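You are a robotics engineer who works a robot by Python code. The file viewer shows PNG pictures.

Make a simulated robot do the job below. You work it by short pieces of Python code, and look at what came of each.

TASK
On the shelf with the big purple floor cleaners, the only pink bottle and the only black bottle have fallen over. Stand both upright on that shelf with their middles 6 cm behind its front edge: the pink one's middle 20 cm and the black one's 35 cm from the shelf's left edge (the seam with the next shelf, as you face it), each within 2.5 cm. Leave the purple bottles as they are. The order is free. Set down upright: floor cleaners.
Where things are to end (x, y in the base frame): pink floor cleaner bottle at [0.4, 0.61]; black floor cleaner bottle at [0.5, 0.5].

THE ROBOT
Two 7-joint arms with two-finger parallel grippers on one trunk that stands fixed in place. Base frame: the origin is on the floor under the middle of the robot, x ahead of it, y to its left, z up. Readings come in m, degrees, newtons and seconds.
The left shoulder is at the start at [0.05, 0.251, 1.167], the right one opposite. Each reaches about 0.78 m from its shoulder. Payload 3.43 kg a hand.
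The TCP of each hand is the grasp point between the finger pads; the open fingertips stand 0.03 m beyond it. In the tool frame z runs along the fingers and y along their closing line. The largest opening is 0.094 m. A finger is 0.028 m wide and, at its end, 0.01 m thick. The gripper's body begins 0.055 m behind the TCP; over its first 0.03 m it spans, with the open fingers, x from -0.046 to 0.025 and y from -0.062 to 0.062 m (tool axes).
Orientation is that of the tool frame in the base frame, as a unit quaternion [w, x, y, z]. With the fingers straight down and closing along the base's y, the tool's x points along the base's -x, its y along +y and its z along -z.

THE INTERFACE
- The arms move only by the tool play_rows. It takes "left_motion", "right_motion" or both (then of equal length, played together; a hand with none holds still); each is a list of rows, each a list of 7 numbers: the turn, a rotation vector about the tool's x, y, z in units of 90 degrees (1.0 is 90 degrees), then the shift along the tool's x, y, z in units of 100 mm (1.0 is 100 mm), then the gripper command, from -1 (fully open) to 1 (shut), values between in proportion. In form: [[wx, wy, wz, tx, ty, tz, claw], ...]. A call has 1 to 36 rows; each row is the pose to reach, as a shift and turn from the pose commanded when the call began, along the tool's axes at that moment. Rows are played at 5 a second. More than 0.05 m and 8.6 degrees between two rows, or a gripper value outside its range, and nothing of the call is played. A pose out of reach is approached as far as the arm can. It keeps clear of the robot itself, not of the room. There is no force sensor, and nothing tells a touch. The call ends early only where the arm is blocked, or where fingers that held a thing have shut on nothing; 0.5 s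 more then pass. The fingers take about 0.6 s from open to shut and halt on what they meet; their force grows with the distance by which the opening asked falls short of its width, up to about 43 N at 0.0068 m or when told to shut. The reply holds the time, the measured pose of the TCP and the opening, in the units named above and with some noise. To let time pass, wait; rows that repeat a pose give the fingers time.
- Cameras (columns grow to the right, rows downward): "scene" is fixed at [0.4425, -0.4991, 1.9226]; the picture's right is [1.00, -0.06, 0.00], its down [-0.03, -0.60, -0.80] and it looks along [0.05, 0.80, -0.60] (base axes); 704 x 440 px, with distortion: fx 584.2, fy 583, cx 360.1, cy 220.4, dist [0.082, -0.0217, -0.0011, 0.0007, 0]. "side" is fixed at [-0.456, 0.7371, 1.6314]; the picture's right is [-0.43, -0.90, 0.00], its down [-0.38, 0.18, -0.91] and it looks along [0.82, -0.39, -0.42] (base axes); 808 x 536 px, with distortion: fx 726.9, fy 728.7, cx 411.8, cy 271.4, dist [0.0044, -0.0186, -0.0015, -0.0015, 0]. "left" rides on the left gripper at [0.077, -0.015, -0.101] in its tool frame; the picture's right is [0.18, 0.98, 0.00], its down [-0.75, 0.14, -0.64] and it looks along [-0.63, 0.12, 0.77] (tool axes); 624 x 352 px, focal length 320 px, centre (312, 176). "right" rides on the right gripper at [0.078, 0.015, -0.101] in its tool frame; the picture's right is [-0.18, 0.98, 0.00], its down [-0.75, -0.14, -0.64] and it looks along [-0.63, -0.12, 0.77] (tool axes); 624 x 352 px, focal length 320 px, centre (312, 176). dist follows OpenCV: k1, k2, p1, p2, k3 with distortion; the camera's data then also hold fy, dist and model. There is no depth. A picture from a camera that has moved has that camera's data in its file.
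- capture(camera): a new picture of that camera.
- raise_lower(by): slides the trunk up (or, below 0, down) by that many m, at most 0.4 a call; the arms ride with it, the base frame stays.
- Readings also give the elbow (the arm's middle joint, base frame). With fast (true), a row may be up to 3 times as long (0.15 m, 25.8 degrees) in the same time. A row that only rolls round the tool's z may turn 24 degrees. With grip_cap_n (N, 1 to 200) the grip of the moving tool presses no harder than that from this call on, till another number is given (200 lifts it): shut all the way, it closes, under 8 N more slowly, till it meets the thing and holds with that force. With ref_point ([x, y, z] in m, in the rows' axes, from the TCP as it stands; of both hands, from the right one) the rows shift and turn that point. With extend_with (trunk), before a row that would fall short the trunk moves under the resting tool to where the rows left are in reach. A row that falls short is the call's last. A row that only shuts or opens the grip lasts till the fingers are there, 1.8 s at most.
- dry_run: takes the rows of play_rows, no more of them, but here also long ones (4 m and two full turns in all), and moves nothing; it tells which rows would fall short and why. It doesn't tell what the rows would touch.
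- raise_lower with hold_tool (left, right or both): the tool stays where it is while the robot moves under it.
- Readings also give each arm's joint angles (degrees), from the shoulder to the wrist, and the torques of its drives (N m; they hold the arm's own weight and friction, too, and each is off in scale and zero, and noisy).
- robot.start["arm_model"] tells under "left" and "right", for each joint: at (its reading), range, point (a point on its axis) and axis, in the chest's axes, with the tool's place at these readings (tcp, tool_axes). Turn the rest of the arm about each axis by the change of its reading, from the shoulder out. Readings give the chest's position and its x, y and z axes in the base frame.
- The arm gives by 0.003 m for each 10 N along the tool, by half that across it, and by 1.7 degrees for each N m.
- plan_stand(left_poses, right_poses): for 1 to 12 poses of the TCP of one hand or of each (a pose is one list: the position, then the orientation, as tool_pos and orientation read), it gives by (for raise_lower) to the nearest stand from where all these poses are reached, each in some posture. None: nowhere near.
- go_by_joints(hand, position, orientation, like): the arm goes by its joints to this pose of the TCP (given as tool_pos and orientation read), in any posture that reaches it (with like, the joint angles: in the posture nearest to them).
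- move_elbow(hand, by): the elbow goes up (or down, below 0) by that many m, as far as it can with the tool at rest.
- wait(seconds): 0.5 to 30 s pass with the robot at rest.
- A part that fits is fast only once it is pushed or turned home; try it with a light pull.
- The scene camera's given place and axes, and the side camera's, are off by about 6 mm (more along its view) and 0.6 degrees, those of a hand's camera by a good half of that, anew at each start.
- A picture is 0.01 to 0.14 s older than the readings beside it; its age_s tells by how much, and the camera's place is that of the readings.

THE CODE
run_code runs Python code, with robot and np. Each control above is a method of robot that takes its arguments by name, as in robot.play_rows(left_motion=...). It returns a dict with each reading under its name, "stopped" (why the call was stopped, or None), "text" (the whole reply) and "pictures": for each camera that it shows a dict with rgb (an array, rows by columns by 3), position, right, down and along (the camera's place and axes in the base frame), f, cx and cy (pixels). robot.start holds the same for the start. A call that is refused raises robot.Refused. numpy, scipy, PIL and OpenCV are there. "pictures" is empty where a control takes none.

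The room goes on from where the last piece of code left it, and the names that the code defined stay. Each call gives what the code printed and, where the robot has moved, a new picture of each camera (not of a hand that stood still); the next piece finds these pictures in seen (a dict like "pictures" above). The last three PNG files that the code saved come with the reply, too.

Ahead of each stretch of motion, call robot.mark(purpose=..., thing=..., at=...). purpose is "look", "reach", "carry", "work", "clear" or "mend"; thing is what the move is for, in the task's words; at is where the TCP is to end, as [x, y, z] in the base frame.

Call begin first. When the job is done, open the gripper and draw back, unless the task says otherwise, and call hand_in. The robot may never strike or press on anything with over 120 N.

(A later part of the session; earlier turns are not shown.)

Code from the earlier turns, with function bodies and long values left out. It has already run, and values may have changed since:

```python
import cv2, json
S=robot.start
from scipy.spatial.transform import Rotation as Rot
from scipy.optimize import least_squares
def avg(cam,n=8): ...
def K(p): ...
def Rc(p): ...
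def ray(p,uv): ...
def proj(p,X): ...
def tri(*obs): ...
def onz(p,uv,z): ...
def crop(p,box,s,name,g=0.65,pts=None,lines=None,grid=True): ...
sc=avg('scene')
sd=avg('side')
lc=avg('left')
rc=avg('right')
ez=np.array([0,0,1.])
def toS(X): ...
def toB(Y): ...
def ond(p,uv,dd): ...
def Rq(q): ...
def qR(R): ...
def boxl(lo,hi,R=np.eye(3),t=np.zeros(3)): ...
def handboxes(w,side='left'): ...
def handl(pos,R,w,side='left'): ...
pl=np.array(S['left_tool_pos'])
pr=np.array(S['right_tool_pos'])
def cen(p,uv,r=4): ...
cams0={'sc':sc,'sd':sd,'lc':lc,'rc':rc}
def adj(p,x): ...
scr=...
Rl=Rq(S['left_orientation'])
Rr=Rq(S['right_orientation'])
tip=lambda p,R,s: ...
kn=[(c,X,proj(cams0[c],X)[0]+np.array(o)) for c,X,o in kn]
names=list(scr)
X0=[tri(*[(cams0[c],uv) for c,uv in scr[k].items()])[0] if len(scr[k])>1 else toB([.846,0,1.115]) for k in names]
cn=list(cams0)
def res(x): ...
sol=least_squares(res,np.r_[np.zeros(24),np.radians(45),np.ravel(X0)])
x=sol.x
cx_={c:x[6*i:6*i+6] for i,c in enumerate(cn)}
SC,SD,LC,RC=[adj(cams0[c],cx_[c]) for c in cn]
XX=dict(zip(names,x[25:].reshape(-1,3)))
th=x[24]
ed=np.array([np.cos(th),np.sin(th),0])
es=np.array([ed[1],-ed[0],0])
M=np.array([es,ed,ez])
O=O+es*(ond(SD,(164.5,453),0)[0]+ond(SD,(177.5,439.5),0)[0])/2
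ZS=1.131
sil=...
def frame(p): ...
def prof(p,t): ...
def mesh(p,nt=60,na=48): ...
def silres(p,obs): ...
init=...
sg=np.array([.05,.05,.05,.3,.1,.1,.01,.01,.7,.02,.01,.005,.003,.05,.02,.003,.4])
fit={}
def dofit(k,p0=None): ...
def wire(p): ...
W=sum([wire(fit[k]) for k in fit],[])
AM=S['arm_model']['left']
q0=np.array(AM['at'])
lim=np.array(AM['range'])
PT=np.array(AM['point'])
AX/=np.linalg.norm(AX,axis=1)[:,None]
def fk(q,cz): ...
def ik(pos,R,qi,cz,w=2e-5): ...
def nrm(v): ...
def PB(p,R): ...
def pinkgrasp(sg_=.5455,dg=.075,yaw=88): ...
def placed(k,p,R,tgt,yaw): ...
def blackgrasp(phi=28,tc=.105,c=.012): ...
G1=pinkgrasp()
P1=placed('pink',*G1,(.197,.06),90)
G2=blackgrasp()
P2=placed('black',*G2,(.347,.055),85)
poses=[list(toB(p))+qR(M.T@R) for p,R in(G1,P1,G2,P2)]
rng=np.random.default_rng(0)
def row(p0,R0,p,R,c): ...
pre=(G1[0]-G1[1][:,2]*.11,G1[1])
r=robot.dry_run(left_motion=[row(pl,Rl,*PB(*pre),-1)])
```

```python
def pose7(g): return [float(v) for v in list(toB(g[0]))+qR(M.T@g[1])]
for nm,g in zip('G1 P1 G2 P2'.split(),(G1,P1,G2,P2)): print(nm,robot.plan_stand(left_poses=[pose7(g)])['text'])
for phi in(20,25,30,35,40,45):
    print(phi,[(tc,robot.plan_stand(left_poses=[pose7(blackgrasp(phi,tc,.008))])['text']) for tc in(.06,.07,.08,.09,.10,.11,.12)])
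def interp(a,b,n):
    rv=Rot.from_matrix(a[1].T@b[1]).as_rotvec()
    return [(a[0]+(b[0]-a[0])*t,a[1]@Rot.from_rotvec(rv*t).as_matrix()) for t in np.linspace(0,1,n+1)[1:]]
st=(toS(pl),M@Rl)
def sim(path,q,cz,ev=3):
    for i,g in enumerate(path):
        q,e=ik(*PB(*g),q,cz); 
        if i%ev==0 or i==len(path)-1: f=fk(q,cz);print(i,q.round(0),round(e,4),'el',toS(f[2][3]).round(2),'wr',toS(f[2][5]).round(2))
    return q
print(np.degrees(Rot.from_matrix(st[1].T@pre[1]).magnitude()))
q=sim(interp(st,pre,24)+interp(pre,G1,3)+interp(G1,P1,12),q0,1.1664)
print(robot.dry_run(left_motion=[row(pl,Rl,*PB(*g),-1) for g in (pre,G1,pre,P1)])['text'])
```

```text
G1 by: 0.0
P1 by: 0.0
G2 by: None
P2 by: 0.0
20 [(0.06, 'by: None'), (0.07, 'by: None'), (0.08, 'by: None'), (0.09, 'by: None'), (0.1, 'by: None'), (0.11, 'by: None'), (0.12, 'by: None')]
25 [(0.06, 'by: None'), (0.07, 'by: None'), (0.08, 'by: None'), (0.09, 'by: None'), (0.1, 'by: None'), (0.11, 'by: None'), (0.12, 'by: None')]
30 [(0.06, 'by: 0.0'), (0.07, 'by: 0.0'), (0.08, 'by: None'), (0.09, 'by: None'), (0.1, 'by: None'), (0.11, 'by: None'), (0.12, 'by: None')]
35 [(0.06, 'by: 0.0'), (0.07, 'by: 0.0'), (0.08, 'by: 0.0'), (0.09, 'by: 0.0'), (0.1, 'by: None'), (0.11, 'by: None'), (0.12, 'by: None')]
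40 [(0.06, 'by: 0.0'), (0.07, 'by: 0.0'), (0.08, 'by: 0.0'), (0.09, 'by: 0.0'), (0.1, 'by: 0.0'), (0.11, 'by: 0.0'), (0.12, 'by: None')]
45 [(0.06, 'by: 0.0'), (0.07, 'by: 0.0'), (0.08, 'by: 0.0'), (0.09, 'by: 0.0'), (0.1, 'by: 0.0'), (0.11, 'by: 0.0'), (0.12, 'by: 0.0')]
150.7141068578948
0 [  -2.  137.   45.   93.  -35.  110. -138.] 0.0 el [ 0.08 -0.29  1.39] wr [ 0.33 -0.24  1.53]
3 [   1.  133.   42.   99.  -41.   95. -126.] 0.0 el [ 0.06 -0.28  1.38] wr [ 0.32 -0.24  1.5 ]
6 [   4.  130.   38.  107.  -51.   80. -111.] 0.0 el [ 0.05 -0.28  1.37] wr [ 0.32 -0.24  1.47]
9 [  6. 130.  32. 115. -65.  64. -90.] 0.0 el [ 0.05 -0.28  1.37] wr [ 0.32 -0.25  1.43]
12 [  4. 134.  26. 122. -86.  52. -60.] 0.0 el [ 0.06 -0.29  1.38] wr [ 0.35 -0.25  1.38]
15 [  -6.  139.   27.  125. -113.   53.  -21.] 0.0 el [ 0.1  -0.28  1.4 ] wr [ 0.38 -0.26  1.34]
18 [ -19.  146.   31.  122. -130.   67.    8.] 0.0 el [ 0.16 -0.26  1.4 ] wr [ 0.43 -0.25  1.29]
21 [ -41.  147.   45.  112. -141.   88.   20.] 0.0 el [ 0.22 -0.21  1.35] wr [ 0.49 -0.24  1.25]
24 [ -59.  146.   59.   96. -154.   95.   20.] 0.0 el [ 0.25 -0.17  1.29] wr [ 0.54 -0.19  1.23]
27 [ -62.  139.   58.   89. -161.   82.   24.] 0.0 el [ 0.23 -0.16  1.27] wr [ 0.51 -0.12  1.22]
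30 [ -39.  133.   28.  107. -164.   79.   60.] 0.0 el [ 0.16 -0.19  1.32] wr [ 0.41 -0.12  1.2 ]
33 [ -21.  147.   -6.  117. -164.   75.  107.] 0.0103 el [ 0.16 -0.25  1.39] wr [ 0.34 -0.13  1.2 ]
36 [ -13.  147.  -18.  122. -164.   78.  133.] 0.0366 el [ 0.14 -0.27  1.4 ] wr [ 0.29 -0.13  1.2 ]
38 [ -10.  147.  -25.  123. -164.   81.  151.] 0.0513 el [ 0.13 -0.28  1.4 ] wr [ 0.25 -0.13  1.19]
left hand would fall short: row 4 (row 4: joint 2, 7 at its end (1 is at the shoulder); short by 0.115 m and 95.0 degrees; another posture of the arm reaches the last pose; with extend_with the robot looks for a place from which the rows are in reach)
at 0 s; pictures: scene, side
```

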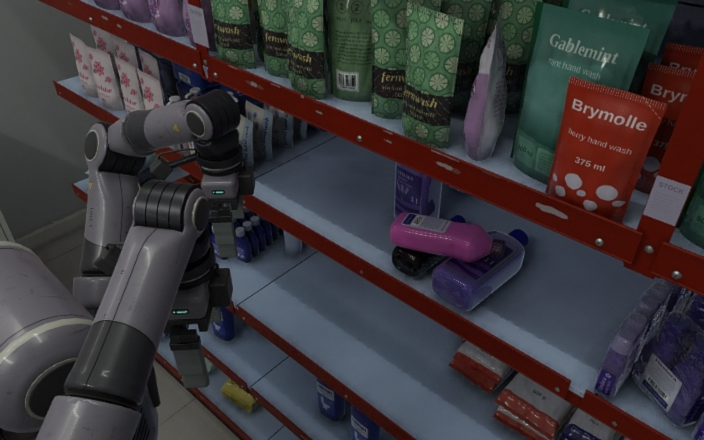

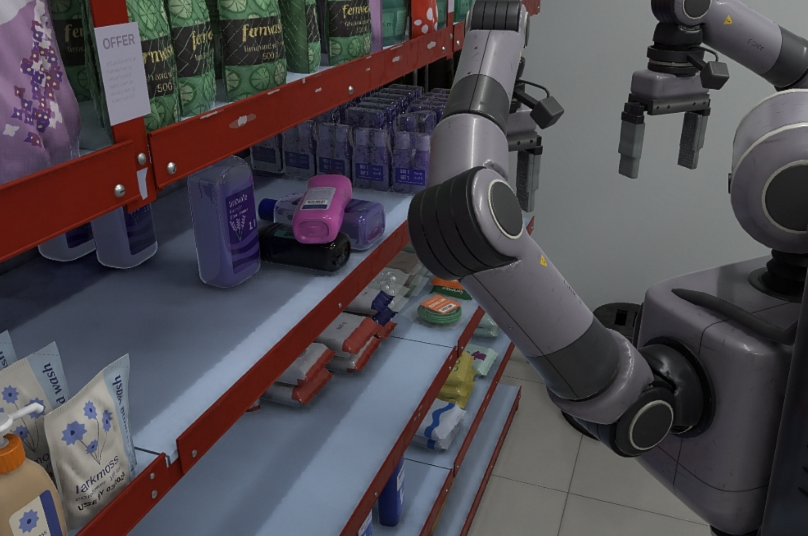

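```python
def off(g,v): return (g[0]+np.array(v),g[1])
def back(g,a): return (g[0]-a*g[1][:,2],g[1])
pre=off(back(G1,.17),[0,0,0])
hp=np.array([c for lo,hi in handboxes(.094) for c in [[x,y,z] for x in(lo[0],hi[0]) for y in(lo[1],hi[1]) for z in(lo[2],hi[2])]])
def jl(qa,qb,cz,v=False):
    a=fk(qa,cz)[0];b=fk(qb,cz)[0];dev=0;sink=0;dm=-1;rh=9
    for t in np.linspace(0,1,21):
        p,R,pts,_=fk(qa+(qb-qa)*t,cz);u=np.clip((p-a)@(b-a)/((b-a)@(b-a)),0,1);dev=max(dev,np.linalg.norm(p-a-u*(b-a)));sink=max(sink,min(a[2],b[2])-p[2])
        H=hp@R.T+p;dm=max(dm,toS(H)[:,1].max());rh=min(rh,np.linalg.norm(H-(pr+[0,.05,cz-1.1664]),axis=1).min())
        if v: print(round(t,2),toS(p).round(3),(M@R[:,2]).round(2),toS(pts[3]).round(2))
    return np.round([dev,sink,dm,rh],3)
for cz in(1.1664,1.214):
    out=[]
    for i in range(70):
        q,e=ik(*PB(*pre),rng.uniform(lim[:,0],lim[:,1]),cz,1e-6)
        if e<1e-3 and not any(np.abs(q-o).max()<8 for o in out): out.append(q)
    print(cz)
    for q in sorted(out,key=lambda a:a[4]): print(q.round(0),toS(fk(q,cz)[2][3]).round(2),jl(q0,q,cz))
```

```text
1.1664
[ 116.   32. -108.  110. -155.  115.   18.] [ 0.27 -0.17  1.27] [0.31  0.151 0.038 0.158]
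[ 132.   24. -128.  110. -138.  105.   33.] [ 0.28 -0.21  1.34] [0.282 0.158 0.003 0.158]
[ 143.   14. -143.  110. -126.   94.   43.] [ 0.3  -0.26  1.39] [ 0.258  0.162 -0.005  0.158]
[ 42. -23.  -8. 110. -70. -71. 113.] [ 0.43 -0.38  0.98] [0.209 0.001 0.094 0.158]
[ 45.  -9. -18. 110. -61. -85. 120.] [ 0.4  -0.32  0.97] [0.218 0.    0.098 0.158]
[ 50.   2. -26. 110. -53. -95. 126.] [ 0.37 -0.27  0.99] [0.227 0.    0.101 0.158]
[  55.   11.  -34.  110.  -45. -103.  133.] [ 0.35 -0.23  1.01] [0.235 0.    0.101 0.158]
[  63.   20.  -46.  110.  -33. -111.  144.] [ 0.32 -0.19  1.05] [0.244 0.    0.111 0.158]
[  70.   26.  -54.  110.  -25. -115.  151.] [ 0.31 -0.17  1.08] [0.247 0.    0.117 0.158]
[ 116.   32. -108.  110.   25. -115. -162.] [ 0.27 -0.17  1.27] [0.221 0.009 0.098 0.158]
[ 146.   10. -147.  110.   57.  -90. -134.] [ 0.3  -0.29  1.4 ] [0.173 0.069 0.01  0.158]
[ 42. -23.  -8. 110. 110.  71. -67.] [ 0.43 -0.38  0.98] [0.245 0.035 0.036 0.158]
[ 45. -10. -17. 110. 118.  84. -61.] [ 0.4  -0.33  0.97] [0.24  0.023 0.036 0.158]
[ 51.   5. -29. 110. 129.  98. -52.] [ 0.36 -0.26  0.99] [0.237 0.007 0.033 0.158]
[ 70.  26. -54. 110. 155. 115. -29.] [ 0.31 -0.17  1.08] [0.244 0.    0.033 0.158]
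1.214
[ 114.   30. -115.  111. -155.  115.   26.] [ 0.28 -0.17  1.31] [0.306 0.134 0.026 0.158]
[ 139.   10. -147.  111. -127.   94.   52.] [ 0.32 -0.26  1.42] [ 0.25   0.148 -0.005  0.158]
[ 33. -22.  -9. 111. -72. -67. 119.] [ 0.41 -0.4   1.  ] [0.196 0.001 0.09  0.158]
[ 37.  -9. -18. 111. -64. -80. 125.] [ 0.38 -0.34  0.99] [0.206 0.    0.092 0.158]
[ 40.  -0. -24. 111. -58. -88. 130.] [ 0.36 -0.3   1.  ] [0.214 0.    0.094 0.158]
[  48.   13.  -37.  111.  -47. -101.  139.] [ 0.33 -0.24  1.03] [0.228 0.    0.102 0.158]
[  56.   22.  -48.  111.  -36. -109.  149.] [ 0.31 -0.2   1.07] [0.237 0.    0.111 0.158]
[  66.   28.  -60.  111.  -25. -115.  159.] [ 0.29 -0.17  1.11] [0.243 0.    0.12  0.158]
[ 114.   30. -115.  111.   25. -115. -154.] [ 0.28 -0.17  1.31] [0.215 0.016 0.099 0.158]
[ 138.   10. -147.  111.   53.  -95. -128.] [ 0.32 -0.26  1.42] [0.165 0.07  0.023 0.158]
[ 33. -23.  -9. 111. 108.  66. -61.] [ 0.41 -0.41  1.  ] [0.239 0.025 0.034 0.158]
[ 38.  -6. -20. 111. 118.  83. -53.] [ 0.37 -0.33  0.99] [0.231 0.009 0.033 0.158]
[ 44.   7. -30. 111. 127.  95. -46.] [ 0.34 -0.27  1.01] [0.229 0.001 0.031 0.158]
[ 56.  22. -47. 111. 143. 109. -32.] [ 0.31 -0.2   1.07] [0.232 0.    0.03  0.158]
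[ 66.  29. -60. 111. 155. 115. -21.] [ 0.29 -0.17  1.11] [0.237 0.    0.032 0.158]
at 0 s; pictures: none, as the robot has not moved
```

```python
import time
TCP0=np.array(AM['tcp']);TA=np.array(AM['tool_axes']).T
SK=[np.array([[0,-a[2],a[1]],[a[2],0,-a[0]],[-a[1],a[0],0]]) for a in AX];SK2=[k@k for k in SK];I3=np.eye(3)
def fk(q,cz):
    R=I3;t=np.array([0,0,cz]);pts=np.empty((7,3));axs=np.empty((7,3));a=np.radians(q-q0);s=np.sin(a);c=1-np.cos(a)
    for i in range(7):
        pts[i]=R@PT[i]+t;axs[i]=R@AX[i];R=R@(I3+s[i]*SK[i]+c[i]*SK2[i]);t=pts[i]-R@PT[i]
    return R@TCP0+t,R@TA,pts,axs
def ik2(pos,R,q,cz,it=4):
    q=q.copy()
    for k in range(it+1):
        p,Rr_,pts,axs=fk(q,cz);E=R@Rr_.T;e=np.r_[pos-p,.15*np.array([E[2,1]-E[1,2],E[0,2]-E[2,0],E[1,0]-E[0,1]])]
        if k==it or np.abs(e).max()<1e-4: break
        J=np.r_[np.cross(axs,p-pts).T,.3*axs.T]
        for m in range(3):
            dq=np.degrees(J.T@np.linalg.solve(J@J.T+1e-5*np.eye(6),e));bad=((q<=lim[:,0]+1e-6)&(dq<0))|((q>=lim[:,1]-1e-6)&(dq>0))
            if not bad.any(): break
            J[:,bad]=0
        q=np.clip(q+dq*min(1,15/np.abs(dq).max()),lim[:,0],lim[:,1])
    return q,np.linalg.norm(e)
def sim2(path,q,cz):
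    Q=[];E=[]
    for g in path:
        q,e=ik2(*PB(*g),q,cz);Q.append(q);E.append(e)
    return np.array(Q),np.array(E)
def lerp(a,b,t): return (a[0]+(b[0]-a[0])*t,a[1]@cv2.Rodrigues(cv2.Rodrigues(a[1].T@b[1])[0]*t)[0])
def bez(cp,n):
    out=[]
    for t in np.linspace(0,1,n+1)[1:]:
        c=cp
        while len(c)>1: c=[lerp(c[i],c[i+1],t) for i in range(len(c)-1)]
        out.append(c[0])
    return out
def yawed(g,a): return (g[0],Rot.from_euler('z',a,degrees=True).as_matrix()@g[1])
UP=.048;CZ=1.1664+UP
st2=off(st,[0,0,UP]);pre=back(G1,.10)
look=yawed(off(pre,[-.015,-.06,.01]),-22)
lift=off(G1,[0,-.01,.04]);mid=off(lerp(G1,P1,.7),[0,-.06,.05]);P1up=off(P1,[0,0,.03]);P1b=off(P1,[0,-.10,0])
G2p=off(blackgrasp(45),[0,-.12,.06]);G2u=off(G2,[0,-.03,.03]);m2=off(lerp(G2,P2,.6),[0,-.07,.05])
tail=[look,pre,G1,lift,mid,P1up,P1,P1b,G2p,G2,G2u,m2,P2]
def dense(gs):
    o=[]
    for a,b in zip(gs[:-1],gs[1:]):
        n=int(max(np.linalg.norm(a[0]-b[0])/.04,np.linalg.norm(cv2.Rodrigues(a[1].T@b[1])[0])/.14))+1;o+=[lerp(a,b,(i+1)/n) for i in range(n)]
    return o
T=dense(tail);nG=len(dense(tail[:3]))
res_=[];t0=time.time();base=lerp(st2,look,.5)
while time.time()-t0<40:
    v=np.r_[rng.uniform([-.1,-.08,-.2],[.15,.08,.05]),rng.normal(0,.7,3)]
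    via=(base[0]+v[:3],cv2.Rodrigues(v[3:])[0]@base[1]);pa=bez([st2,via,look],26)
    Q,E=sim2(pa,q0,CZ)
    if E.max()>.002: continue
    Q2,E2=sim2(T,Q[-1],CZ)
    turn=sum(np.linalg.norm(cv2.Rodrigues(a[1].T@b[1])[0]) for a,b in zip([st2]+pa[:-1],pa))
    res_.append((E2.max(),np.degrees(turn),v,Q[-1],Q2[nG-1],np.abs(np.diff(Q,axis=0)).max(),np.abs(np.diff(Q2,axis=0)).max()))
print(len(res_))
for r in sorted(res_,key=lambda r:(r[0]>.002,r[1]))[:25]: print(round(r[0],4),round(r[1]),r[2].round(2),r[3].round(0),r[4].round(0),round(r[5]),round(r[6]))
```

```text
1187
0.074 136 [ 0.07  0.05 -0.   -0.05  0.49 -0.41] [ -42.  144.   38.  125. -158.   85.   39.] [ -66.  146.   53.   83. -158.   82.   24.] 25 32
0.074 136 [ 0.04  0.02 -0.13  0.05 -0.62  0.56] [ -44.  142.   41.  125. -159.   86.   37.] [ -66.  146.   53.   83. -158.   82.   24.] 14 32
0.074 136 [ 0.09 -0.05 -0.17  0.01 -0.31  0.32] [ -41.  145.   37.  125. -157.   85.   40.] [ -66.  146.   53.   83. -158.   82.   24.] 17 32
0.074 136 [-0.03  0.03 -0.17 -0.09  0.47 -0.48] [ -50.  137.   48.  125. -162.   88.   31.] [ -66.  146.   53.   83. -158.   82.   24.] 15 32
0.074 136 [ 0.02  0.06 -0.19  0.06 -0.5   0.51] [ -47.  139.   45.  125. -161.   88.   33.] [ -66.  146.   53.   83. -158.   82.   24.] 12 32
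0.074 136 [-0.08 -0.03 -0.1   0.04  0.12 -0.16] [ -47.  139.   44.  125. -160.   87.   33.] [ -66.  146.   53.   83. -158.   82.   24.] 13 32
0.074 136 [ 0.1  -0.02  0.05 -0.01  0.38 -0.26] [ -39.  147.   34.  125. -156.   84.   43.] [ -66.  146.   53.   83. -158.   82.   24.] 19 32
0.074 136 [ 0.03 -0.07 -0.02  0.01 -0.15  0.03] [ -40.  146.   36.  125. -157.   84.   41.] [ -66.  146.   53.   83. -158.   82.   24.] 16 32
0.074 136 [-0.01  0.02 -0.01 -0.12  0.38 -0.39] [ -44.  142.   41.  125. -159.   86.   36.] [ -66.  146.   53.   83. -158.   82.   24.] 18 32
0.074 136 [ 0.06 -0.07 -0.06  0.01  0.43 -0.3 ] [ -40.  146.   35.  125. -157.   84.   42.] [ -66.  146.   53.   83. -158.   82.   24.] 20 32
0.074 136 [ 0.    0.04 -0.02 -0.13  0.34 -0.33] [ -44.  142.   41.  125. -159.   86.   36.] [ -66.  146.   53.   83. -158.   82.   24.] 18 32
0.074 136 [ 0.1  -0.07 -0.04  0.    0.36 -0.4 ] [ -41.  145.   37.  125. -157.   85.   41.] [ -66.  146.   53.   83. -158.   82.   24.] 22 32
0.074 136 [-0.1   0.04 -0.11  0.09 -0.4   0.24] [ -46.  140.   43.  125. -160.   87.   35.] [ -66.  146.   53.   83. -158.   82.   24.] 23 32
0.074 136 [-0.08  0.02 -0.03 -0.16  0.5  -0.43] [ -46.  140.   43.  125. -160.   87.   35.] [ -66.  146.   53.   83. -158.   82.   24.] 16 32
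0.074 136 [ 0.03  0.03 -0.11 -0.17  0.55 -0.44] [ -45.  141.   42.  125. -159.   86.   36.] [ -66.  146.   53.   83. -158.   82.   24.] 19 32
0.074 136 [ 0.03 -0.07 -0.06 -0.13  0.12 -0.12] [ -40.  146.   36.  125. -157.   84.   42.] [ -66.  146.   53.   83. -158.   82.   24.] 18 32
0.074 136 [ 0.07 -0.05 -0.17  0.03 -0.31  0.41] [ -40.  146.   36.  125. -157.   84.   41.] [ -66.  146.   53.   83. -158.   82.   24.] 16 32
0.074 136 [-0.06  0.07 -0.05  0.05  0.29 -0.16] [ -47.  139.   45.  125. -160.   87.   33.] [ -66.  146.   53.   83. -158.   82.   24.] 13 32
0.074 136 [ 0.   -0.05 -0.2   0.04  0.29 -0.34] [ -50.  137.   48.  125. -162.   88.   31.] [ -66.  146.   53.   83. -158.   82.   24.] 12 32
0.074 136 [ 0.    0.03 -0.02 -0.17  0.85 -0.67] [ -43.  143.   40.  125. -159.   86.   37.] [ -66.  146.   53.   83. -158.   82.   24.] 23 32
0.074 136 [ 0.06  0.06 -0.16 -0.06  0.    0.14] [ -45.  141.   42.  125. -159.   87.   35.] [ -66.  146.   53.   83. -158.   82.   24.] 15 32
0.074 136 [-0.08 -0.   -0.01  0.15 -0.39  0.46] [ -43.  143.   39.  125. -158.   85.   38.] [ -66.  146.   53.   83. -158.   82.   24.] 11 32
0.074 136 [ 0.06 -0.   -0.03 -0.18  0.41 -0.34] [ -40.  146.   36.  125. -157.   84.   41.] [ -66.  146.   53.   83. -158.   82.   24.] 26 32
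0.074 136 [ 0.06 -0.01 -0.17  0.04  0.41 -0.23] [ -46.  140.   43.  125. -160.   87.   35.] [ -66.  146.   53.   83. -158.   82.   24.] 15 32
0.074 136 [ 0.09 -0.06 -0.14 -0.1   0.36 -0.16] [ -40.  146.   36.  125. -157.   84.   41.] [ -66.  146.   53.   83. -158.   82.   24.] 18 32
at 0 s; pictures: none, as the robot has not moved
```

```python
sols=[]
for i in range(90):
    q,e=ik(*PB(*look),rng.uniform(lim[:,0],lim[:,1]),CZ,1e-6)
    if e<1e-3 and not any(np.abs(q-o).max()<8 for o in sols): sols.append(q)
idx=[len(dense(tail[:k]))-1 for k in(2,3,7,10,13)]
good=[]
for q in sorted(sols,key=lambda a:a[4]):
    Q2,E2=sim2(T,q,CZ);print(q.round(0),toS(fk(q,CZ)[2][3]).round(2),E2.max().round(3),E2.argmax(),np.abs(np.diff(Q2,axis=0)).max().round(0),jl(q0,q,CZ))
    if E2.max()<.003:
        good.append(q)
        for k in idx: print('      ',Q2[k].round(0))
```

```text
[ 125.   46. -126.  125. -164.   90.   26.] [ 0.19 -0.17  1.33] 0.152 22 60.0 [0.298 0.111 0.052 0.158]
[ -54.  135.   54.  125. -164.   90.   26.] [ 0.19 -0.17  1.33] 0.074 20 32.0 [ 0.091  0.    -0.002  0.132]
[ 134.   40. -137.  125. -160.   87.   35.] [ 0.2  -0.18  1.37] 0.152 22 60.0 [0.287 0.118 0.037 0.158]
[ -39.  147.   35.  125. -156.   84.   42.] [ 0.22 -0.21  1.4 ] 0.074 20 32.0 [ 0.097  0.    -0.004  0.126]
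[ 32. -23.   3. 125. -33. -62.  89.] [ 0.4  -0.41  0.99] 0.108 37 22.0 [0.172 0.    0.056 0.158]
[ 40.  21. -23. 125. -23. -85. 131.] [ 0.27 -0.23  1.01] 0.108 37 22.0 [0.167 0.    0.063 0.158]
[ 44.  29. -31. 125. -19. -88. 140.] [ 0.25 -0.2   1.04] 0.108 37 22.0 [0.168 0.    0.065 0.158]
[ 53.  39. -42. 125. -13. -91. 152.] [ 0.22 -0.17  1.08] 0.108 37 22.0 [0.17  0.    0.066 0.158]
[ 75.  50. -69. 125.  -2. -94. 172.] [ 0.19 -0.15  1.17] 0.108 37 22.0 [0.172 0.    0.067 0.158]
[ 100.   52.  -97.  125.    7.  -93. -172.] [ 0.18 -0.14  1.25] 0.006 24 22.0 [0.166 0.    0.031 0.158]
[ -66.  130.   67.  125.   12.  -92. -162.] [ 0.19 -0.15  1.29] 0.014 35 17.0 [ 0.22   0.    -0.049  0.06 ]
[ 127.   44. -129.  125.   17.  -89. -152.] [ 0.2  -0.17  1.34] 0.006 24 22.0 [0.14  0.002 0.011 0.158]
[ -52.  136.   51.  125.   17.  -89. -152.] [ 0.2  -0.17  1.34] 0.014 35 17.0 [ 0.208  0.    -0.049  0.058]
[ -39.  147.   34.  125.   24.  -84. -137.] [ 0.22 -0.21  1.4 ] 0.014 35 17.0 [ 0.198  0.    -0.049  0.05 ]
[ 142.   32. -147.  125.   24.  -83. -136.] [ 0.22 -0.21  1.41] 0.006 24 22.0 [ 0.11   0.022 -0.022  0.158]
[ 32. -23.   3. 125. 147.  62. -91.] [ 0.4  -0.41  0.99] 0.005 24 32.0 [0.3   0.047 0.056 0.158]
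[ 32. -10.  -4. 125. 148.  69. -79.] [ 0.37 -0.36  0.98] 0.005 24 32.0 [0.283 0.03  0.047 0.158]
[ 36.  10. -16. 125. 153.  79. -60.] [ 0.3  -0.27  0.99] 0.005 24 30.0 [0.26  0.005 0.037 0.158]
[ 41.  24. -26. 125. 159.  86. -45.] [ 0.26 -0.22  1.02] 0.005 24 22.0 [0.246 0.    0.042 0.157]
[ 48.  34. -36. 125. 164.  90. -34.] [ 0.23 -0.19  1.06] 0.005 24 22.0 [0.238 0.    0.045 0.157]
at 0 s; pictures: none, as the robot has not moved
```

```python
qB=np.array([130,42,-132,125,18,-88,-148.])
def turnlen(qa,qb,cz):
    F=[fk(qa+(qb-qa)*t,cz) for t in np.linspace(0,1,21)]
    return round(sum(np.linalg.norm(a[0]-b[0]) for a,b in zip(F[:-1],F[1:])),2),round(np.degrees(sum(np.linalg.norm(cv2.Rodrigues(a[1].T@b[1])[0]) for a,b in zip(F[:-1],F[1:]))))
def mk(s,d,z,yaw,pitch,roll):
    R=Rot.from_euler('ZXY',[yaw-90,pitch,roll],degrees=True).as_matrix()@np.array([[1,0,0],[0,0,1],[0,-1,0.]])
    return np.array([s,d,z]),R
print(mk(0,0,0,90,0,0)[1],G1[1])
for cz in (CZ,):
  for s_,d_,z_,yaw,pitch,roll in [(.52,-.13,1.26,55,-10,0),(.52,-.15,1.26,50,-10,0),(.52,-.15,1.27,50,-20,0),(.52,-.15,1.27,55,-20,20),(.52,-.13,1.27,55,-25,30),(.5,-.15,1.28,50,-25,30),(.52,-.12,1.27,60,-25,10),(.52,-.12,1.27,50,-25,10),(.53,-.14,1.27,60,-20,10)]:
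    g=mk(s_,d_,z_,yaw,pitch,roll);print(s_,d_,z_,yaw,pitch,roll)
    for j1 in(105,120,135):
        qq=qB+np.array([1,-.4,-1.15,0,.4,.2,.8])*(j1-130);q,e=ik(*PB(*g),qq,cz,1e-6)
        Q2,E2=sim2(dense([g,pre,G1]),q,cz)
        print('   ',q.round(0),round(e,4),jl(q0,q,cz),turnlen(q0,q,cz),Q2[-1].round(0),E2.max().round(3),Q2[:,5].min().round(0))
```

```text
[[ 1.  0.  0.]
 [ 0.  0.  1.]
 [ 0. -1.  0.]] [[ 0.9949  0.0942  0.0349]
 [-0.0335 -0.0165  0.9993]
 [ 0.0947 -0.9954 -0.0132]]
0.52 -0.13 1.26 55 -10 0
    [ 131.   53. -116.  133.   31.  -80. -172.] 0.0 [ 0.145  0.    -0.044  0.137] (np.float64(0.45), 197) [ 112.   35. -123.   83.   20.  -83. -158.] 0.0 -101.0
    [ 139.   50. -126.  133.   33.  -77. -167.] 0.0 [ 0.134  0.    -0.053  0.129] (np.float64(0.46), 200) [ 117.   32. -131.   83.   25.  -81. -153.] 0.0 -99.0
    [ 149.   44. -138.  133.   34.  -72. -158.] 0.0 [ 0.116  0.    -0.062  0.114] (np.float64(0.5), 205) [ 122.   27. -141.   83.   31.  -78. -147.] 0.0 -94.0
0.52 -0.15 1.26 50 -10 0
    [ 134.   55. -118.  136.   31.  -76. -171.] 0.0 [ 0.135  0.    -0.066  0.116] (np.float64(0.43), 193) [ 113.   34. -125.   83.   21.  -82. -157.] 0.0 -101.0
    [ 134.   55. -118.  136.   31.  -77. -172.] 0.0 [ 0.136  0.    -0.066  0.117] (np.float64(0.43), 193) [ 113.   34. -125.   83.   21.  -82. -157.] 0.0 -101.0
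    [ 149.   47. -136.  136.   33.  -70. -160.] 0.0 [ 0.114  0.    -0.074  0.099] (np.float64(0.48), 198) [ 121.   28. -140.   83.   30.  -78. -148.] 0.0 -95.0
0.52 -0.15 1.27 50 -20 0
    [ 154.   47. -134.  131.   52.  -64. -172.] 0.0 [ 0.134  0.    -0.074  0.092] (np.float64(0.51), 214) [ 122.   26. -143.   83.   32.  -77. -146.] 0.0 -94.0
    [ 154.   47. -133.  131.   52.  -64. -172.] 0.0 [ 0.134  0.    -0.074  0.092] (np.float64(0.51), 214) [ 122.   26. -142.   83.   32.  -77. -147.] 0.0 -94.0
    [ 155.   47. -134.  131.   52.  -63. -172.] 0.0 [ 0.133  0.    -0.074  0.091] (np.float64(0.51), 214) [ 123.   26. -143.   83.   32.  -77. -146.] 0.0 -94.0
0.52 -0.15 1.27 55 -20 20
    [ 164.   30. -147.  131.   53.  -59. -172.] 0.0109 [ 0.163  0.005 -0.075  0.052] (np.float64(0.63), 227) [ 124.   24. -147.   83.   35.  -75. -144.] 0.0 -90.0
    [ 164.   30. -147.  131.   53.  -59. -172.] 0.0109 [ 0.163  0.005 -0.075  0.052] (np.float64(0.63), 227) [ 124.   24. -147.   83.   35.  -75. -144.] 0.0 -90.0
    [ 164.   30. -147.  131.   53.  -59. -172.] 0.0109 [ 0.163  0.005 -0.075  0.052] (np.float64(0.63), 227) [ 124.   24. -147.   83.   35.  -75. -144.] 0.0 -90.0
0.52 -0.13 1.27 55 -25 30
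    [ 160.   27. -147.  130.   49.  -62. -172.] 0.0476 [ 0.162  0.01  -0.069  0.061] (np.float64(0.65), 228) [ 124.   24. -147.   83.   34.  -76. -144.] 0.038 -91.0
    [ 160.   27. -147.  130.   49.  -62. -172.] 0.0476 [ 0.162  0.01  -0.069  0.061] (np.float64(0.65), 228) [ 124.   24. -147.   83.   34.  -76. -144.] 0.038 -91.0
    [ 160.   27. -147.  130.   49.  -62. -172.] 0.0476 [ 0.162  0.01  -0.069  0.061] (np.float64(0.65), 228) [ 124.   24. -147.   83.   34.  -76. -144.] 0.038 -91.0
0.5 -0.15 1.28 50 -25 30
    [ 166.   29. -147.  136.   49.  -61. -172.] 0.0548 [ 0.17   0.006 -0.087  0.03 ] (np.float64(0.62), 224) [ 124.   24. -146.   83.   34.  -76. -144.] 0.046 -92.0
    [ 166.   29. -147.  136.   49.  -61. -172.] 0.0548 [ 0.17   0.006 -0.087  0.03 ] (np.float64(0.62), 224) [ 124.   24. -146.   83.   34.  -76. -144.] 0.046 -92.0
    [ 166.   29. -147.  136.   49.  -61. -172.] 0.0548 [ 0.17   0.006 -0.087  0.03 ] (np.float64(0.62), 224) [ 124.   24. -146.   83.   34.  -76. -144.] 0.046 -92.0
0.52 -0.12 1.27 60 -25 10
    [ 162.   31. -147.  124.   62.  -58. -172.] 0.0073 [ 0.156  0.004 -0.055  0.088] (np.float64(0.64), 236) [ 124.   24. -147.   83.   34.  -76. -144.] 0.0 -89.0
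    [ 162.   31. -147.  124.   62.  -58. -172.] 0.0073 [ 0.156  0.004 -0.055  0.088] (np.float64(0.64), 236) [ 124.   24. -147.   83.   34.  -76. -144.] 0.0 -89.0
    [ 162.   31. -147.  124.   62.  -58. -172.] 0.0073 [ 0.156  0.004 -0.055  0.088] (np.float64(0.64), 236) [ 124.   24. -147.   83.   34.  -76. -144.] 0.0 -89.0
0.52 -0.12 1.27 50 -25 10
    [ 161.   38. -147.  127.   52.  -53. -172.] 0.0217 [ 0.136  0.    -0.064  0.093] (np.float64(0.58), 217) [ 124.   24. -147.   83.   35.  -75. -144.] 0.005 -90.0
    [ 161.   38. -147.  127.   52.  -53. -172.] 0.0217 [ 0.136  0.    -0.064  0.093] (np.float64(0.58), 217) [ 124.   24. -147.   83.   35.  -75. -144.] 0.005 -90.0
    [ 161.   38. -147.  127.   52.  -53. -172.] 0.0217 [ 0.136  0.    -0.064  0.093] (np.float64(0.58), 217) [ 124.   24. -147.   83.   35.  -75. -144.] 0.005 -90.0
0.53 -0.14 1.27 60 -20 10
    [ 155.   35. -137.  126.   57.  -68. -172.] 0.0 [ 0.139  0.    -0.059  0.092] (np.float64(0.59), 231) [ 124.   24. -147.   83.   35.  -75. -144.] 0.0 -91.0
    [ 155.   35. -137.  126.   57.  -68. -172.] 0.0 [ 0.139  0.    -0.059  0.092] (np.float64(0.59), 231) [ 124.   24. -147.   83.   35.  -75. -144.] 0.0 -91.0
    [ 156.   35. -137.  126.   57.  -68. -172.] 0.0 [ 0.139  0.    -0.06   0.091] (np.float64(0.59), 231) [ 124.   24. -147.   83.   35.  -75. -144.] 0.0 -91.0
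at 0 s; pictures: none, as the robot has not moved
```

```python
C0=1.1664
def segd(P_,a,b):
    u=np.clip((P_-a)@(b-a)/((b-a)@(b-a)),0,1);return np.linalg.norm(P_-a-u[:,None]*(b-a),axis=1)
def evalq(q,cz=C0):
    F=[fk(q0+(q-q0)*t,cz) for t in np.linspace(0,1,15)];Pp=np.array([f[0] for f in F])
    dev=segd(Pp,Pp[0],Pp[-1]).max();sink=min(Pp[0,2],Pp[-1,2])-Pp[:,2].min()
    H=np.concatenate([hp@f[1].T+f[0] for f in F]);Wr=np.array([f[2][5] for f in F])
    dm=max(toS(H)[:,1].max(),toS(Wr)[:,1].max()+.05)
    rh=min(segd(H,pr-[0,0,.0],pr+[0,0,.19]).min()-.07,segd(Wr,pr,pr+[0,0,.19]).min()-.12)
    ln=np.linalg.norm(np.diff(Pp,axis=0),axis=1).sum();tn=sum(np.linalg.norm(cv2.Rodrigues(a[1].T@b[1])[0]) for a,b in zip(F[:-1],F[1:]))
    pb=PB(*pre);ln+=np.linalg.norm(Pp[-1]-pb[0]);tn+=np.linalg.norm(cv2.Rodrigues(F[-1][1].T@pb[1])[0])
    return np.array([dev,sink,dm,rh,ln,np.degrees(tn),np.minimum(q-lim[:,0],lim[:,1]-q).min()])
cand=[];t0=time.time()
while time.time()-t0<35:
    v=rng.uniform([.44,-.2,1.15,35,-20,-30],[.58,-.08,1.3,80,25,25]);g=mk(*v)
    j1=rng.uniform(115,150);q,e=ik2(*PB(*g),np.clip(qB+np.array([1,-.4,-1.15,0,.4,.2,.8])*(j1-130),lim[:,0],lim[:,1]),C0,12)
    if e>5e-4: continue
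    m=evalq(q)
    if m[0]<.17 and m[1]<.035 and m[2]<-.06 and m[3]>.05 and m[6]>6: cand.append((m[4]+m[5]/300,v,q,m))
print(len(cand));cand.sort(key=lambda c:c[0])
for c in cand[:20]: print(c[1].round(2),c[2].round(0),c[3].round(3))
```

```text
185
[  0.47  -0.11   1.24  35.14   7.68 -20.73] [ 144.   82. -134.  136.    2.  -42. -154.] [  0.095   0.     -0.061   0.135   0.426 204.294   7.752]
[  0.48  -0.11   1.28  36.12  12.23 -24.15] [ 129.   80. -114.  135.    3.  -46. -152.] [  0.089   0.     -0.064   0.135   0.413 208.541   8.634]
[  0.49  -0.12   1.28  40.9   10.46 -12.2 ] [ 138.   73. -122.  136.    7.  -56. -161.] [  0.095   0.     -0.066   0.117   0.435 205.174   7.99 ]
[  0.46  -0.1    1.28  35.98   9.34 -17.51] [ 150.   84. -132.  134.   12.  -40. -165.] [  0.095   0.     -0.062   0.135   0.428 207.476   7.165]
[  0.49  -0.13   1.26  35.57  16.11 -27.02] [ 120.   76. -113.  137.  -12.  -53. -139.] [  0.095   0.     -0.061   0.134   0.429 207.784   6.806]
[  0.51  -0.14   1.25  37.02   9.11 -14.26] [ 129.   69. -118.  138.    1.  -58. -155.] [  0.099   0.     -0.068   0.105   0.454 205.002   6.02 ]
[  0.46  -0.11   1.29  48.18  10.06 -17.69] [ 141.   73. -121.  137.   12.  -63. -160.] [  0.099   0.     -0.062   0.122   0.443 210.072   7.   ]
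[  0.49  -0.12   1.22  42.95  -0.38 -10.15] [ 140.   72. -131.  138.   13.  -58. -164.] [  0.099   0.     -0.065   0.131   0.455 207.321   6.005]
[  0.51  -0.13   1.24  40.29   6.58 -22.61] [ 133.   68. -124.  137.    3.  -60. -146.] [  0.101   0.     -0.06    0.117   0.455 210.524   7.056]
[  0.49  -0.12   1.26  43.57   6.13 -22.89] [ 138.   69. -124.  136.   11.  -60. -151.] [  0.1     0.     -0.06    0.119   0.445 214.299   8.259]
[ 0.52 -0.13  1.22 39.95 -0.15 -9.76] [ 129.   66. -119.  136.   13.  -59. -164.] [  0.108   0.     -0.063   0.113   0.47  209.89    7.652]
[  0.49  -0.12   1.22  41.45  -1.61 -14.44] [ 148.   67. -140.  137.   13.  -55. -154.] [  0.094   0.     -0.063   0.13    0.475 211.937   6.626]
[  0.48  -0.12   1.3   51.59  13.41 -13.07] [ 150.   63. -134.  137.    8.  -72. -153.] [  0.094   0.     -0.065   0.101   0.478 211.759   6.658]
[ 0.51 -0.13  1.24 41.94  4.73 -5.73] [ 148.   60. -140.  137.    6.  -62. -154.] [  0.095   0.     -0.066   0.103   0.495 209.323   6.565]
[  0.49  -0.13   1.28  47.27  13.65 -29.19] [ 142.   65. -129.  138.    2.  -70. -136.] [  0.098   0.     -0.06    0.105   0.464 219.279   6.024]
[ 0.53 -0.14  1.29 39.86 11.56  2.66] [ 143.   58. -128.  132.    6.  -61. -165.] [  0.106   0.     -0.061   0.083   0.501 209.784   6.978]
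[  0.54  -0.16   1.27  35.21   8.44 -18.67] [ 125.   63. -111.  135.    7.  -59. -153.] [  0.11    0.     -0.068   0.079   0.493 214.334   9.413]
[  0.49  -0.11   1.29  44.88   2.17 -11.17] [ 152.   65. -131.  132.   25.  -57. -166.] [  0.106   0.     -0.065   0.113   0.479 218.556   6.116]
[  0.51  -0.15   1.28  36.24  16.78 -22.75] [ 144.   63. -134.  138.   -7.  -61. -134.] [  0.104   0.     -0.066   0.093   0.492 214.602   6.339]
[  0.53  -0.16   1.26  38.29   9.69 -14.31] [ 140.   59. -130.  137.    2.  -64. -146.] [  0.103   0.     -0.069   0.083   0.504 212.537   6.57 ]
at 0 s; pictures: none, as the robot has not moved
```

```python
g=mk(.51,-.135,1.25,40,5,-12);q,e=ik2(*PB(*g),np.array([137,65,-126,136,7,-60,-156.]),C0,12);print(q.round(0),e,evalq(q))
assert evalq(q)[2]<-.055 and e<1e-3
robot.mark(purpose='reach',thing='pink floor cleaner bottle',at=[float(v) for v in toB(G1[0])])
p7=pose7(g)
r=robot.go_by_joints(hand='left',position=p7[:3],orientation=p7[3:],like=[float(v) for v in q]);print(r['text'])
cmd=g;last=r
```

```text
[ 138.   66. -126.  137.    9.  -60. -157.] 7.417904691484757e-08 [  0.1005   0.      -0.069    0.1016   0.4659 209.7909   7.0731]
Traceback (most recent call last):
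  File "code17", line 6, in <module>
    r=robot.go_by_joints(hand='left',position=p7[:3],orientation=p7[3:],like=[float(v) for v in q]);print(r['text'])
Refused: it found no way there; nothing moved
at 0 s; pictures: scene, side
```

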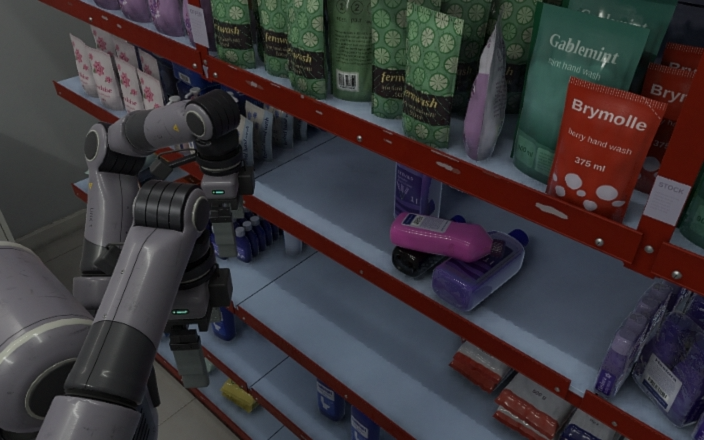

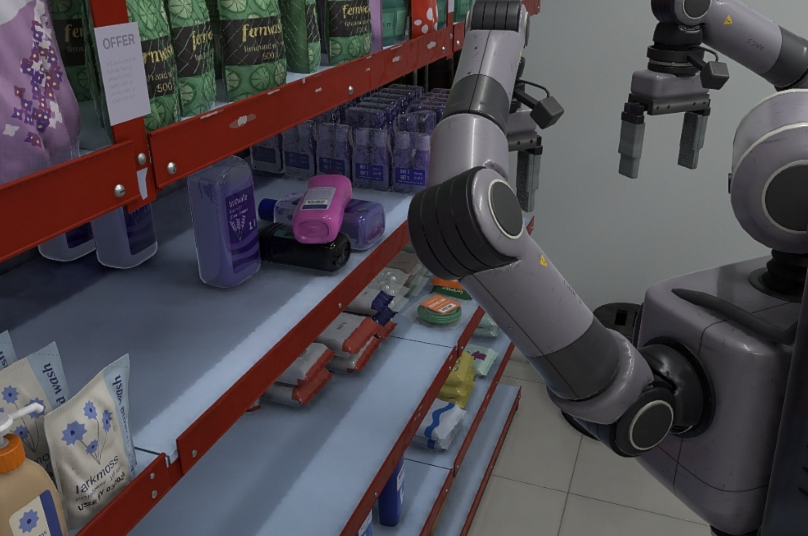

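```python
for v in [(.51,-.135,1.25,40,5,-12),(.54,-.135,1.25,40,5,-12),(.57,-.135,1.25,40,5,-12),(.54,-.1,1.25,45,5,-12),(.54,-.08,1.25,55,5,-12)]:
    gg=mk(*v);qq,e=ik2(*PB(*gg),q,C0,12)
    print(v,qq.round(0),evalq(qq),robot.plan_stand(left_poses=[pose7(gg)])['text'],robot.dry_run(left_motion=[row(*st,*gg,-1)])['text'])
jl(q0,q,C0,True)
```

```text
(0.51, -0.135, 1.25, 40, 5, -12) [ 138.   66. -126.  137.    9.  -60. -157.] [  0.1005   0.      -0.069    0.1016   0.4659 209.7909   7.0731] by: 0.0 every row is in reach
(0.54, -0.135, 1.25, 40, 5, -12) [ 135.   58. -125.  133.    9.  -62. -153.] [  0.1108   0.      -0.056    0.0939   0.4976 213.218   11.4414] by: 0.0 every row is in reach
(0.57, -0.135, 1.25, 40, 5, -12) [ 133.   52. -124.  128.    9.  -63. -150.] [  0.1228   0.      -0.0426   0.0915   0.5388 217.0557  16.2894] by: 0.0 left hand would fall short: row 1 (row 1: joint 1, 5 at its end (1 is at the shoulder); short by 0.012 m and 5.0 degrees; another posture of the arm reaches the last pose; with extend_with the robot looks for a place from which the rows are in reach)
(0.54, -0.1, 1.25, 45, 5, -12) [ 134.   57. -126.  127.    8.  -62. -153.] [  0.1158   0.      -0.0354   0.1211   0.4803 211.4496  16.6395] by: 0.0 every row is in reach
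(0.54, -0.08, 1.25, 55, 5, -12) [ 133.   51. -125.  123.   12.  -73. -153.] [  0.1268   0.      -0.0082   0.1351   0.4975 215.3468  19.4734] by: 0.0 every row is in reach
0.0 [ 0.339 -0.249  1.343] [ 0. -0. -1.] [ 0.09 -0.29  1.4 ]
0.05 [ 0.337 -0.236  1.339] [ 0.18 -0.03 -0.98] [ 0.06 -0.3   1.38]
0.1 [ 0.335 -0.222  1.336] [ 0.37 -0.05 -0.93] [ 0.03 -0.3   1.37]
0.15 [ 0.335 -0.207  1.335] [ 0.54 -0.07 -0.84] [ 0.01 -0.3   1.35]
0.2 [ 0.336 -0.192  1.336] [ 0.69 -0.07 -0.72] [-0.01 -0.31  1.33]
0.25 [ 0.339 -0.177  1.338] [ 0.81 -0.07 -0.58] [-0.02 -0.3   1.3 ]
0.3 [ 0.343 -0.162  1.341] [ 0.91 -0.06 -0.42] [-0.03 -0.3   1.28]
0.35 [ 0.349 -0.148  1.343] [ 0.96 -0.04 -0.26] [-0.04 -0.29  1.26]
0.4 [ 0.357 -0.136  1.345] [ 0.99 -0.02 -0.11] [-0.04 -0.28  1.23]
0.45 [ 0.367 -0.124  1.347] [1.   0.01 0.03] [-0.04 -0.27  1.22]
0.5 [ 0.381 -0.115  1.347] [0.99 0.05 0.15] [-0.03 -0.26  1.2 ]
0.55 [ 0.397 -0.109  1.345] [0.97 0.09 0.24] [-0.02 -0.25  1.19]
0.6 [ 0.416 -0.106  1.342] [0.94 0.14 0.3 ] [-0.01 -0.23  1.18]
0.65 [ 0.437 -0.106  1.337] [0.93 0.19 0.33] [ 0.   -0.22  1.17]
0.7 [ 0.458 -0.109  1.33 ] [0.91 0.24 0.33] [ 0.02 -0.21  1.18]
0.75 [ 0.479 -0.115  1.321] [0.9  0.29 0.32] [ 0.03 -0.2   1.18]
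0.8 [ 0.497 -0.122  1.309] [0.89 0.35 0.28] [ 0.05 -0.19  1.19]
0.85 [ 0.51  -0.13   1.295] [0.88 0.41 0.24] [ 0.06 -0.18  1.2 ]
0.9 [ 0.518 -0.135  1.279] [0.86 0.48 0.18] [ 0.07 -0.18  1.22]
0.95 [ 0.518 -0.137  1.264] [0.82 0.55 0.13] [ 0.08 -0.18  1.24]
1.0 [ 0.51  -0.135  1.25 ] [0.76 0.64 0.09] [ 0.09 -0.18  1.26]
at 0 s; pictures: scene, side
```

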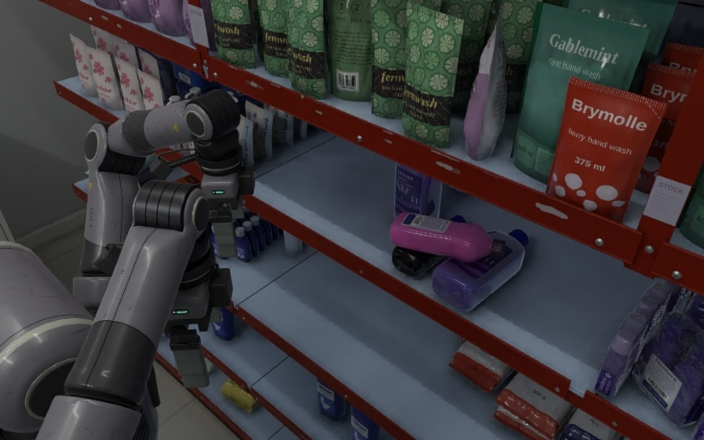

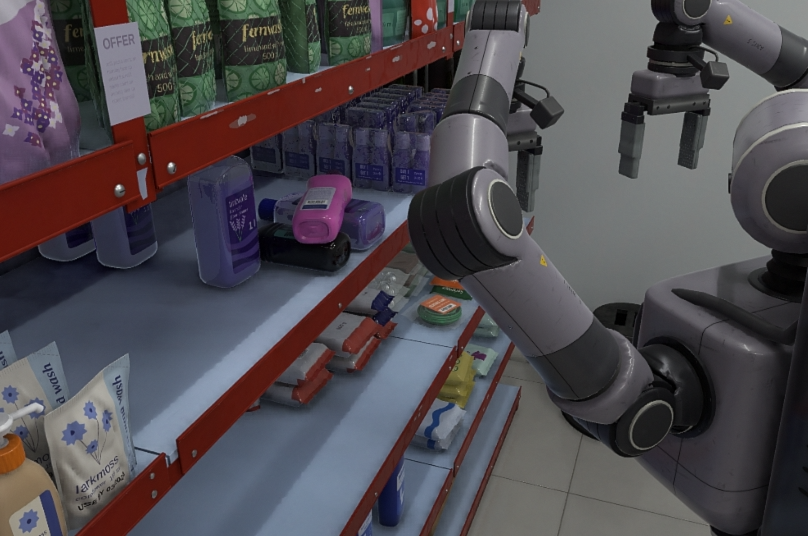

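```python
def boxd(P_,lo,hi):
    lo=np.array(lo);hi=np.array(hi);d=np.maximum(lo-P_,P_-hi);return np.linalg.norm(np.maximum(d,0),axis=1)+np.minimum(d.max(1),0)
ss=np.arange(-.1,.9,.003)
def line(d,z): return np.c_[ss,ss*0+d,ss*0+z]
def mkobs():
    ob={k:mesh(fit[k],150,96).reshape(-1,3) for k in fit}
    for k in fit:
        m=mesh(fit[k],150,96)[0];c=m.mean(0);ob[k]=np.concatenate([ob[k]]+[c+(m-c)*a for a in(.2,.4,.6,.8)])
    ob['lip']=np.concatenate([line(d,z) for d in(0,.004) for z in(1.144,1.135,1.12,1.096)])
    ob['rail']=np.concatenate([line(d,z) for d in(-.026,-.02) for z in(1.424,1.44,1.475,1.52,1.56)]+[line(d,1.425) for d in np.arange(0,.2,.02)])
    return ob
OB=mkobs()
def clear(g,w,skip=()):
    out={}
    for k,v in OB.items():
        if k in skip: continue
        L=(v-g[0])@g[1];L=L[np.abs(L).max(1)<.3]
        if len(L)==0: continue
        d=[boxd(L,lo,hi).min() for lo,hi in handboxes(w)]+[np.linalg.norm(L-[0,0,-.19],axis=1).min()-.05]
        out[k]=(round(float(min(d)),4),int(np.argmin(d)))
    return out
def jclear(qa,qb,cz):
    m=9
    for t in np.linspace(0,1,15):
        p,R,_,_=fk(qa+(qb-qa)*t,cz);m=min([m]+[v[0] for v in clear((toS(p),M@R),.094).values()])
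    return m
for v in [(.54,-.12,1.25,42,5,-12),(.55,-.10,1.25,45,5,-15)]:
    g=mk(*v);q,e=ik2(*PB(*g),np.array([130,60,-120,130,7,-60,-153.]),C0,12);c=jclear(q0,q,C0);print(q.round(0),e,c)
    if c<.05: continue
    p7=pose7(g)
    try:
        r=robot.go_by_joints(hand='left',position=p7[:3],orientation=p7[3:],like=[float(v) for v in q]);print(r['text']);cmd=g;last=r;break
    except robot.Refused as ex: print('refused',ex)
```

```text
[ 131.   59. -121.  130.    9.  -62. -156.] 5.145797723136322e-07 0.0399
[ 129.   57. -120.  126.    9.  -63. -153.] 2.432595373880467e-06 0.0259
at 0 s; pictures: none, as the robot has not moved
```

```python
for v in [(.54,-.13,1.22,40,2,-12),(.55,-.13,1.21,38,0,-12),(.55,-.115,1.19,40,0,-12)]:
    g=mk(*v);q,e=ik2(*PB(*g),np.array([128,60,-124,130,7,-60,-153.]),C0,12);c=jclear(q0,q,C0);print(q.round(0),e,c,evalq(q))
    if c<.05: continue
    p7=pose7(g)
    try:
        r=robot.go_by_joints(hand='left',position=p7[:3],orientation=p7[3:],like=[float(v) for v in q]);print(r['text']);cmd=g;last=r;break
    except robot.Refused as ex: print('refused',ex)
```

```text
[ 130.   60. -123.  133.    7.  -62. -154.] 1.5964483949396256e-06 0.0564 [  0.1122   0.      -0.0513   0.1106   0.497  210.593   11.1383]
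clock: 5.3
left_tool_pos: [0.506, 0.2312, 1.2203]
left_orientation: [-0.426, 0.521, -0.462, 0.578]
left_width: 0.0941
left_joint angles: [127.5, 60.5, -120.8, 132.8, 7.6, -61.8, -156.0]
left_joint torques: [8.09, -2.99, 6.24, -1.39, -0.92, -0.15, 0.05]
left_elbow: [0.1832, 0.5029, 1.2574]
right_tool_pos: [0.2779, 0.0239, 1.3661]
right_orientation: [-0.001, 0.001, 1.0, 0.001]
right_width: 0.094
right_joint angles: [148.0, -2.2, -87.2, 59.4, -36.0, 115.1, -103.7]
right_joint torques: [8.08, 5.79, 2.52, -3.46, 0.08, -0.03, 0.02]
right_elbow: [0.2095, -0.2182, 1.419]
trunk travel left (down, up): [-0.382, 0.049]
chest position: [0.0002, -0.0, 1.1666]
chest axes: [[1.0, 0.0, 0.0], [0.0, 1.0, -0.0001], [0.0, 0.0001, 1.0]]
at 5 s; pictures: scene, left, side
```

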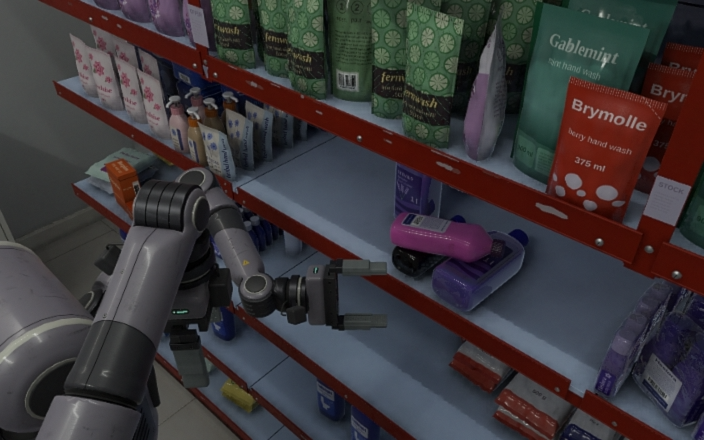

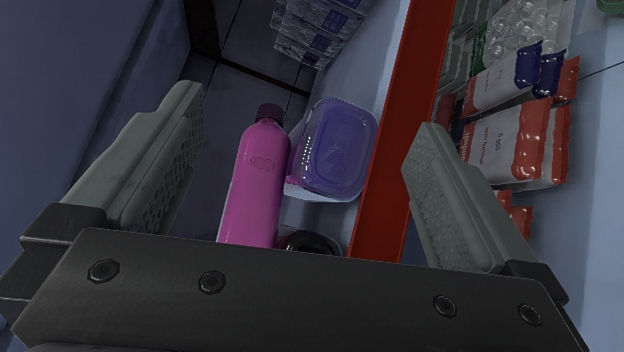

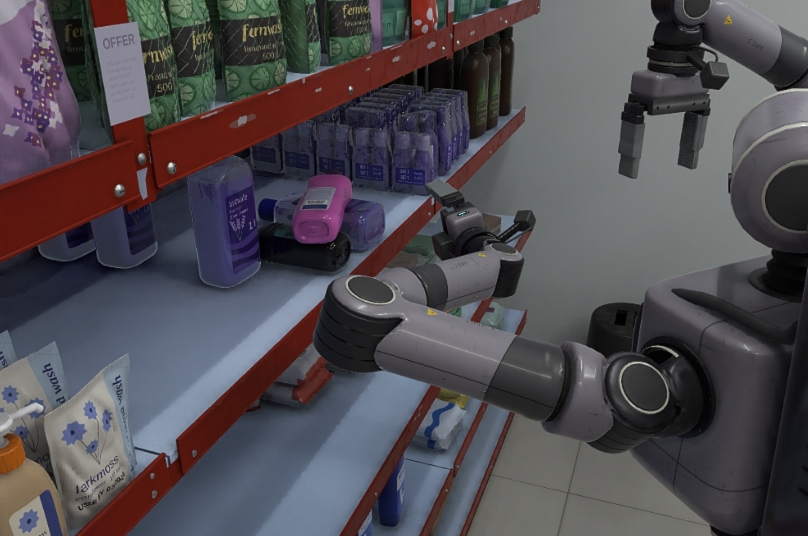

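```python
def meas(r): return (toS(r['left_tool_pos']),M@Rq(r['left_orientation']))
def shots():
    return adj(avg('scene',6),cx_['sc']),adj(avg('side',6),cx_['sd']),adj(avg('left',6),cx_['lc'])
print(meas(last)[0],cmd[0])
lc1=avg('left');SC1,SD1,LC1=shots()
def hl(g,w): return handl(*PB(*g),w)
SL=[toB(line(0,1.144)[::10]),toB(line(0,1.096)[::10]),toB(line(-.025,1.4246)[::10])]
crop(LC1,(190,70,440,280),6,'a.png',lines=W+SL);crop(LC1,(190,70,440,280),6,'b.png',g=.5);crop(SC1,(230,230,410,350),7,'c.png',lines=hl(cmd,.094)+SL)
```

```text
[ 0.5405 -0.1305  1.2203] [ 0.54 -0.13  1.22]
at 5 s; pictures: a.png, b.png, c.png
```

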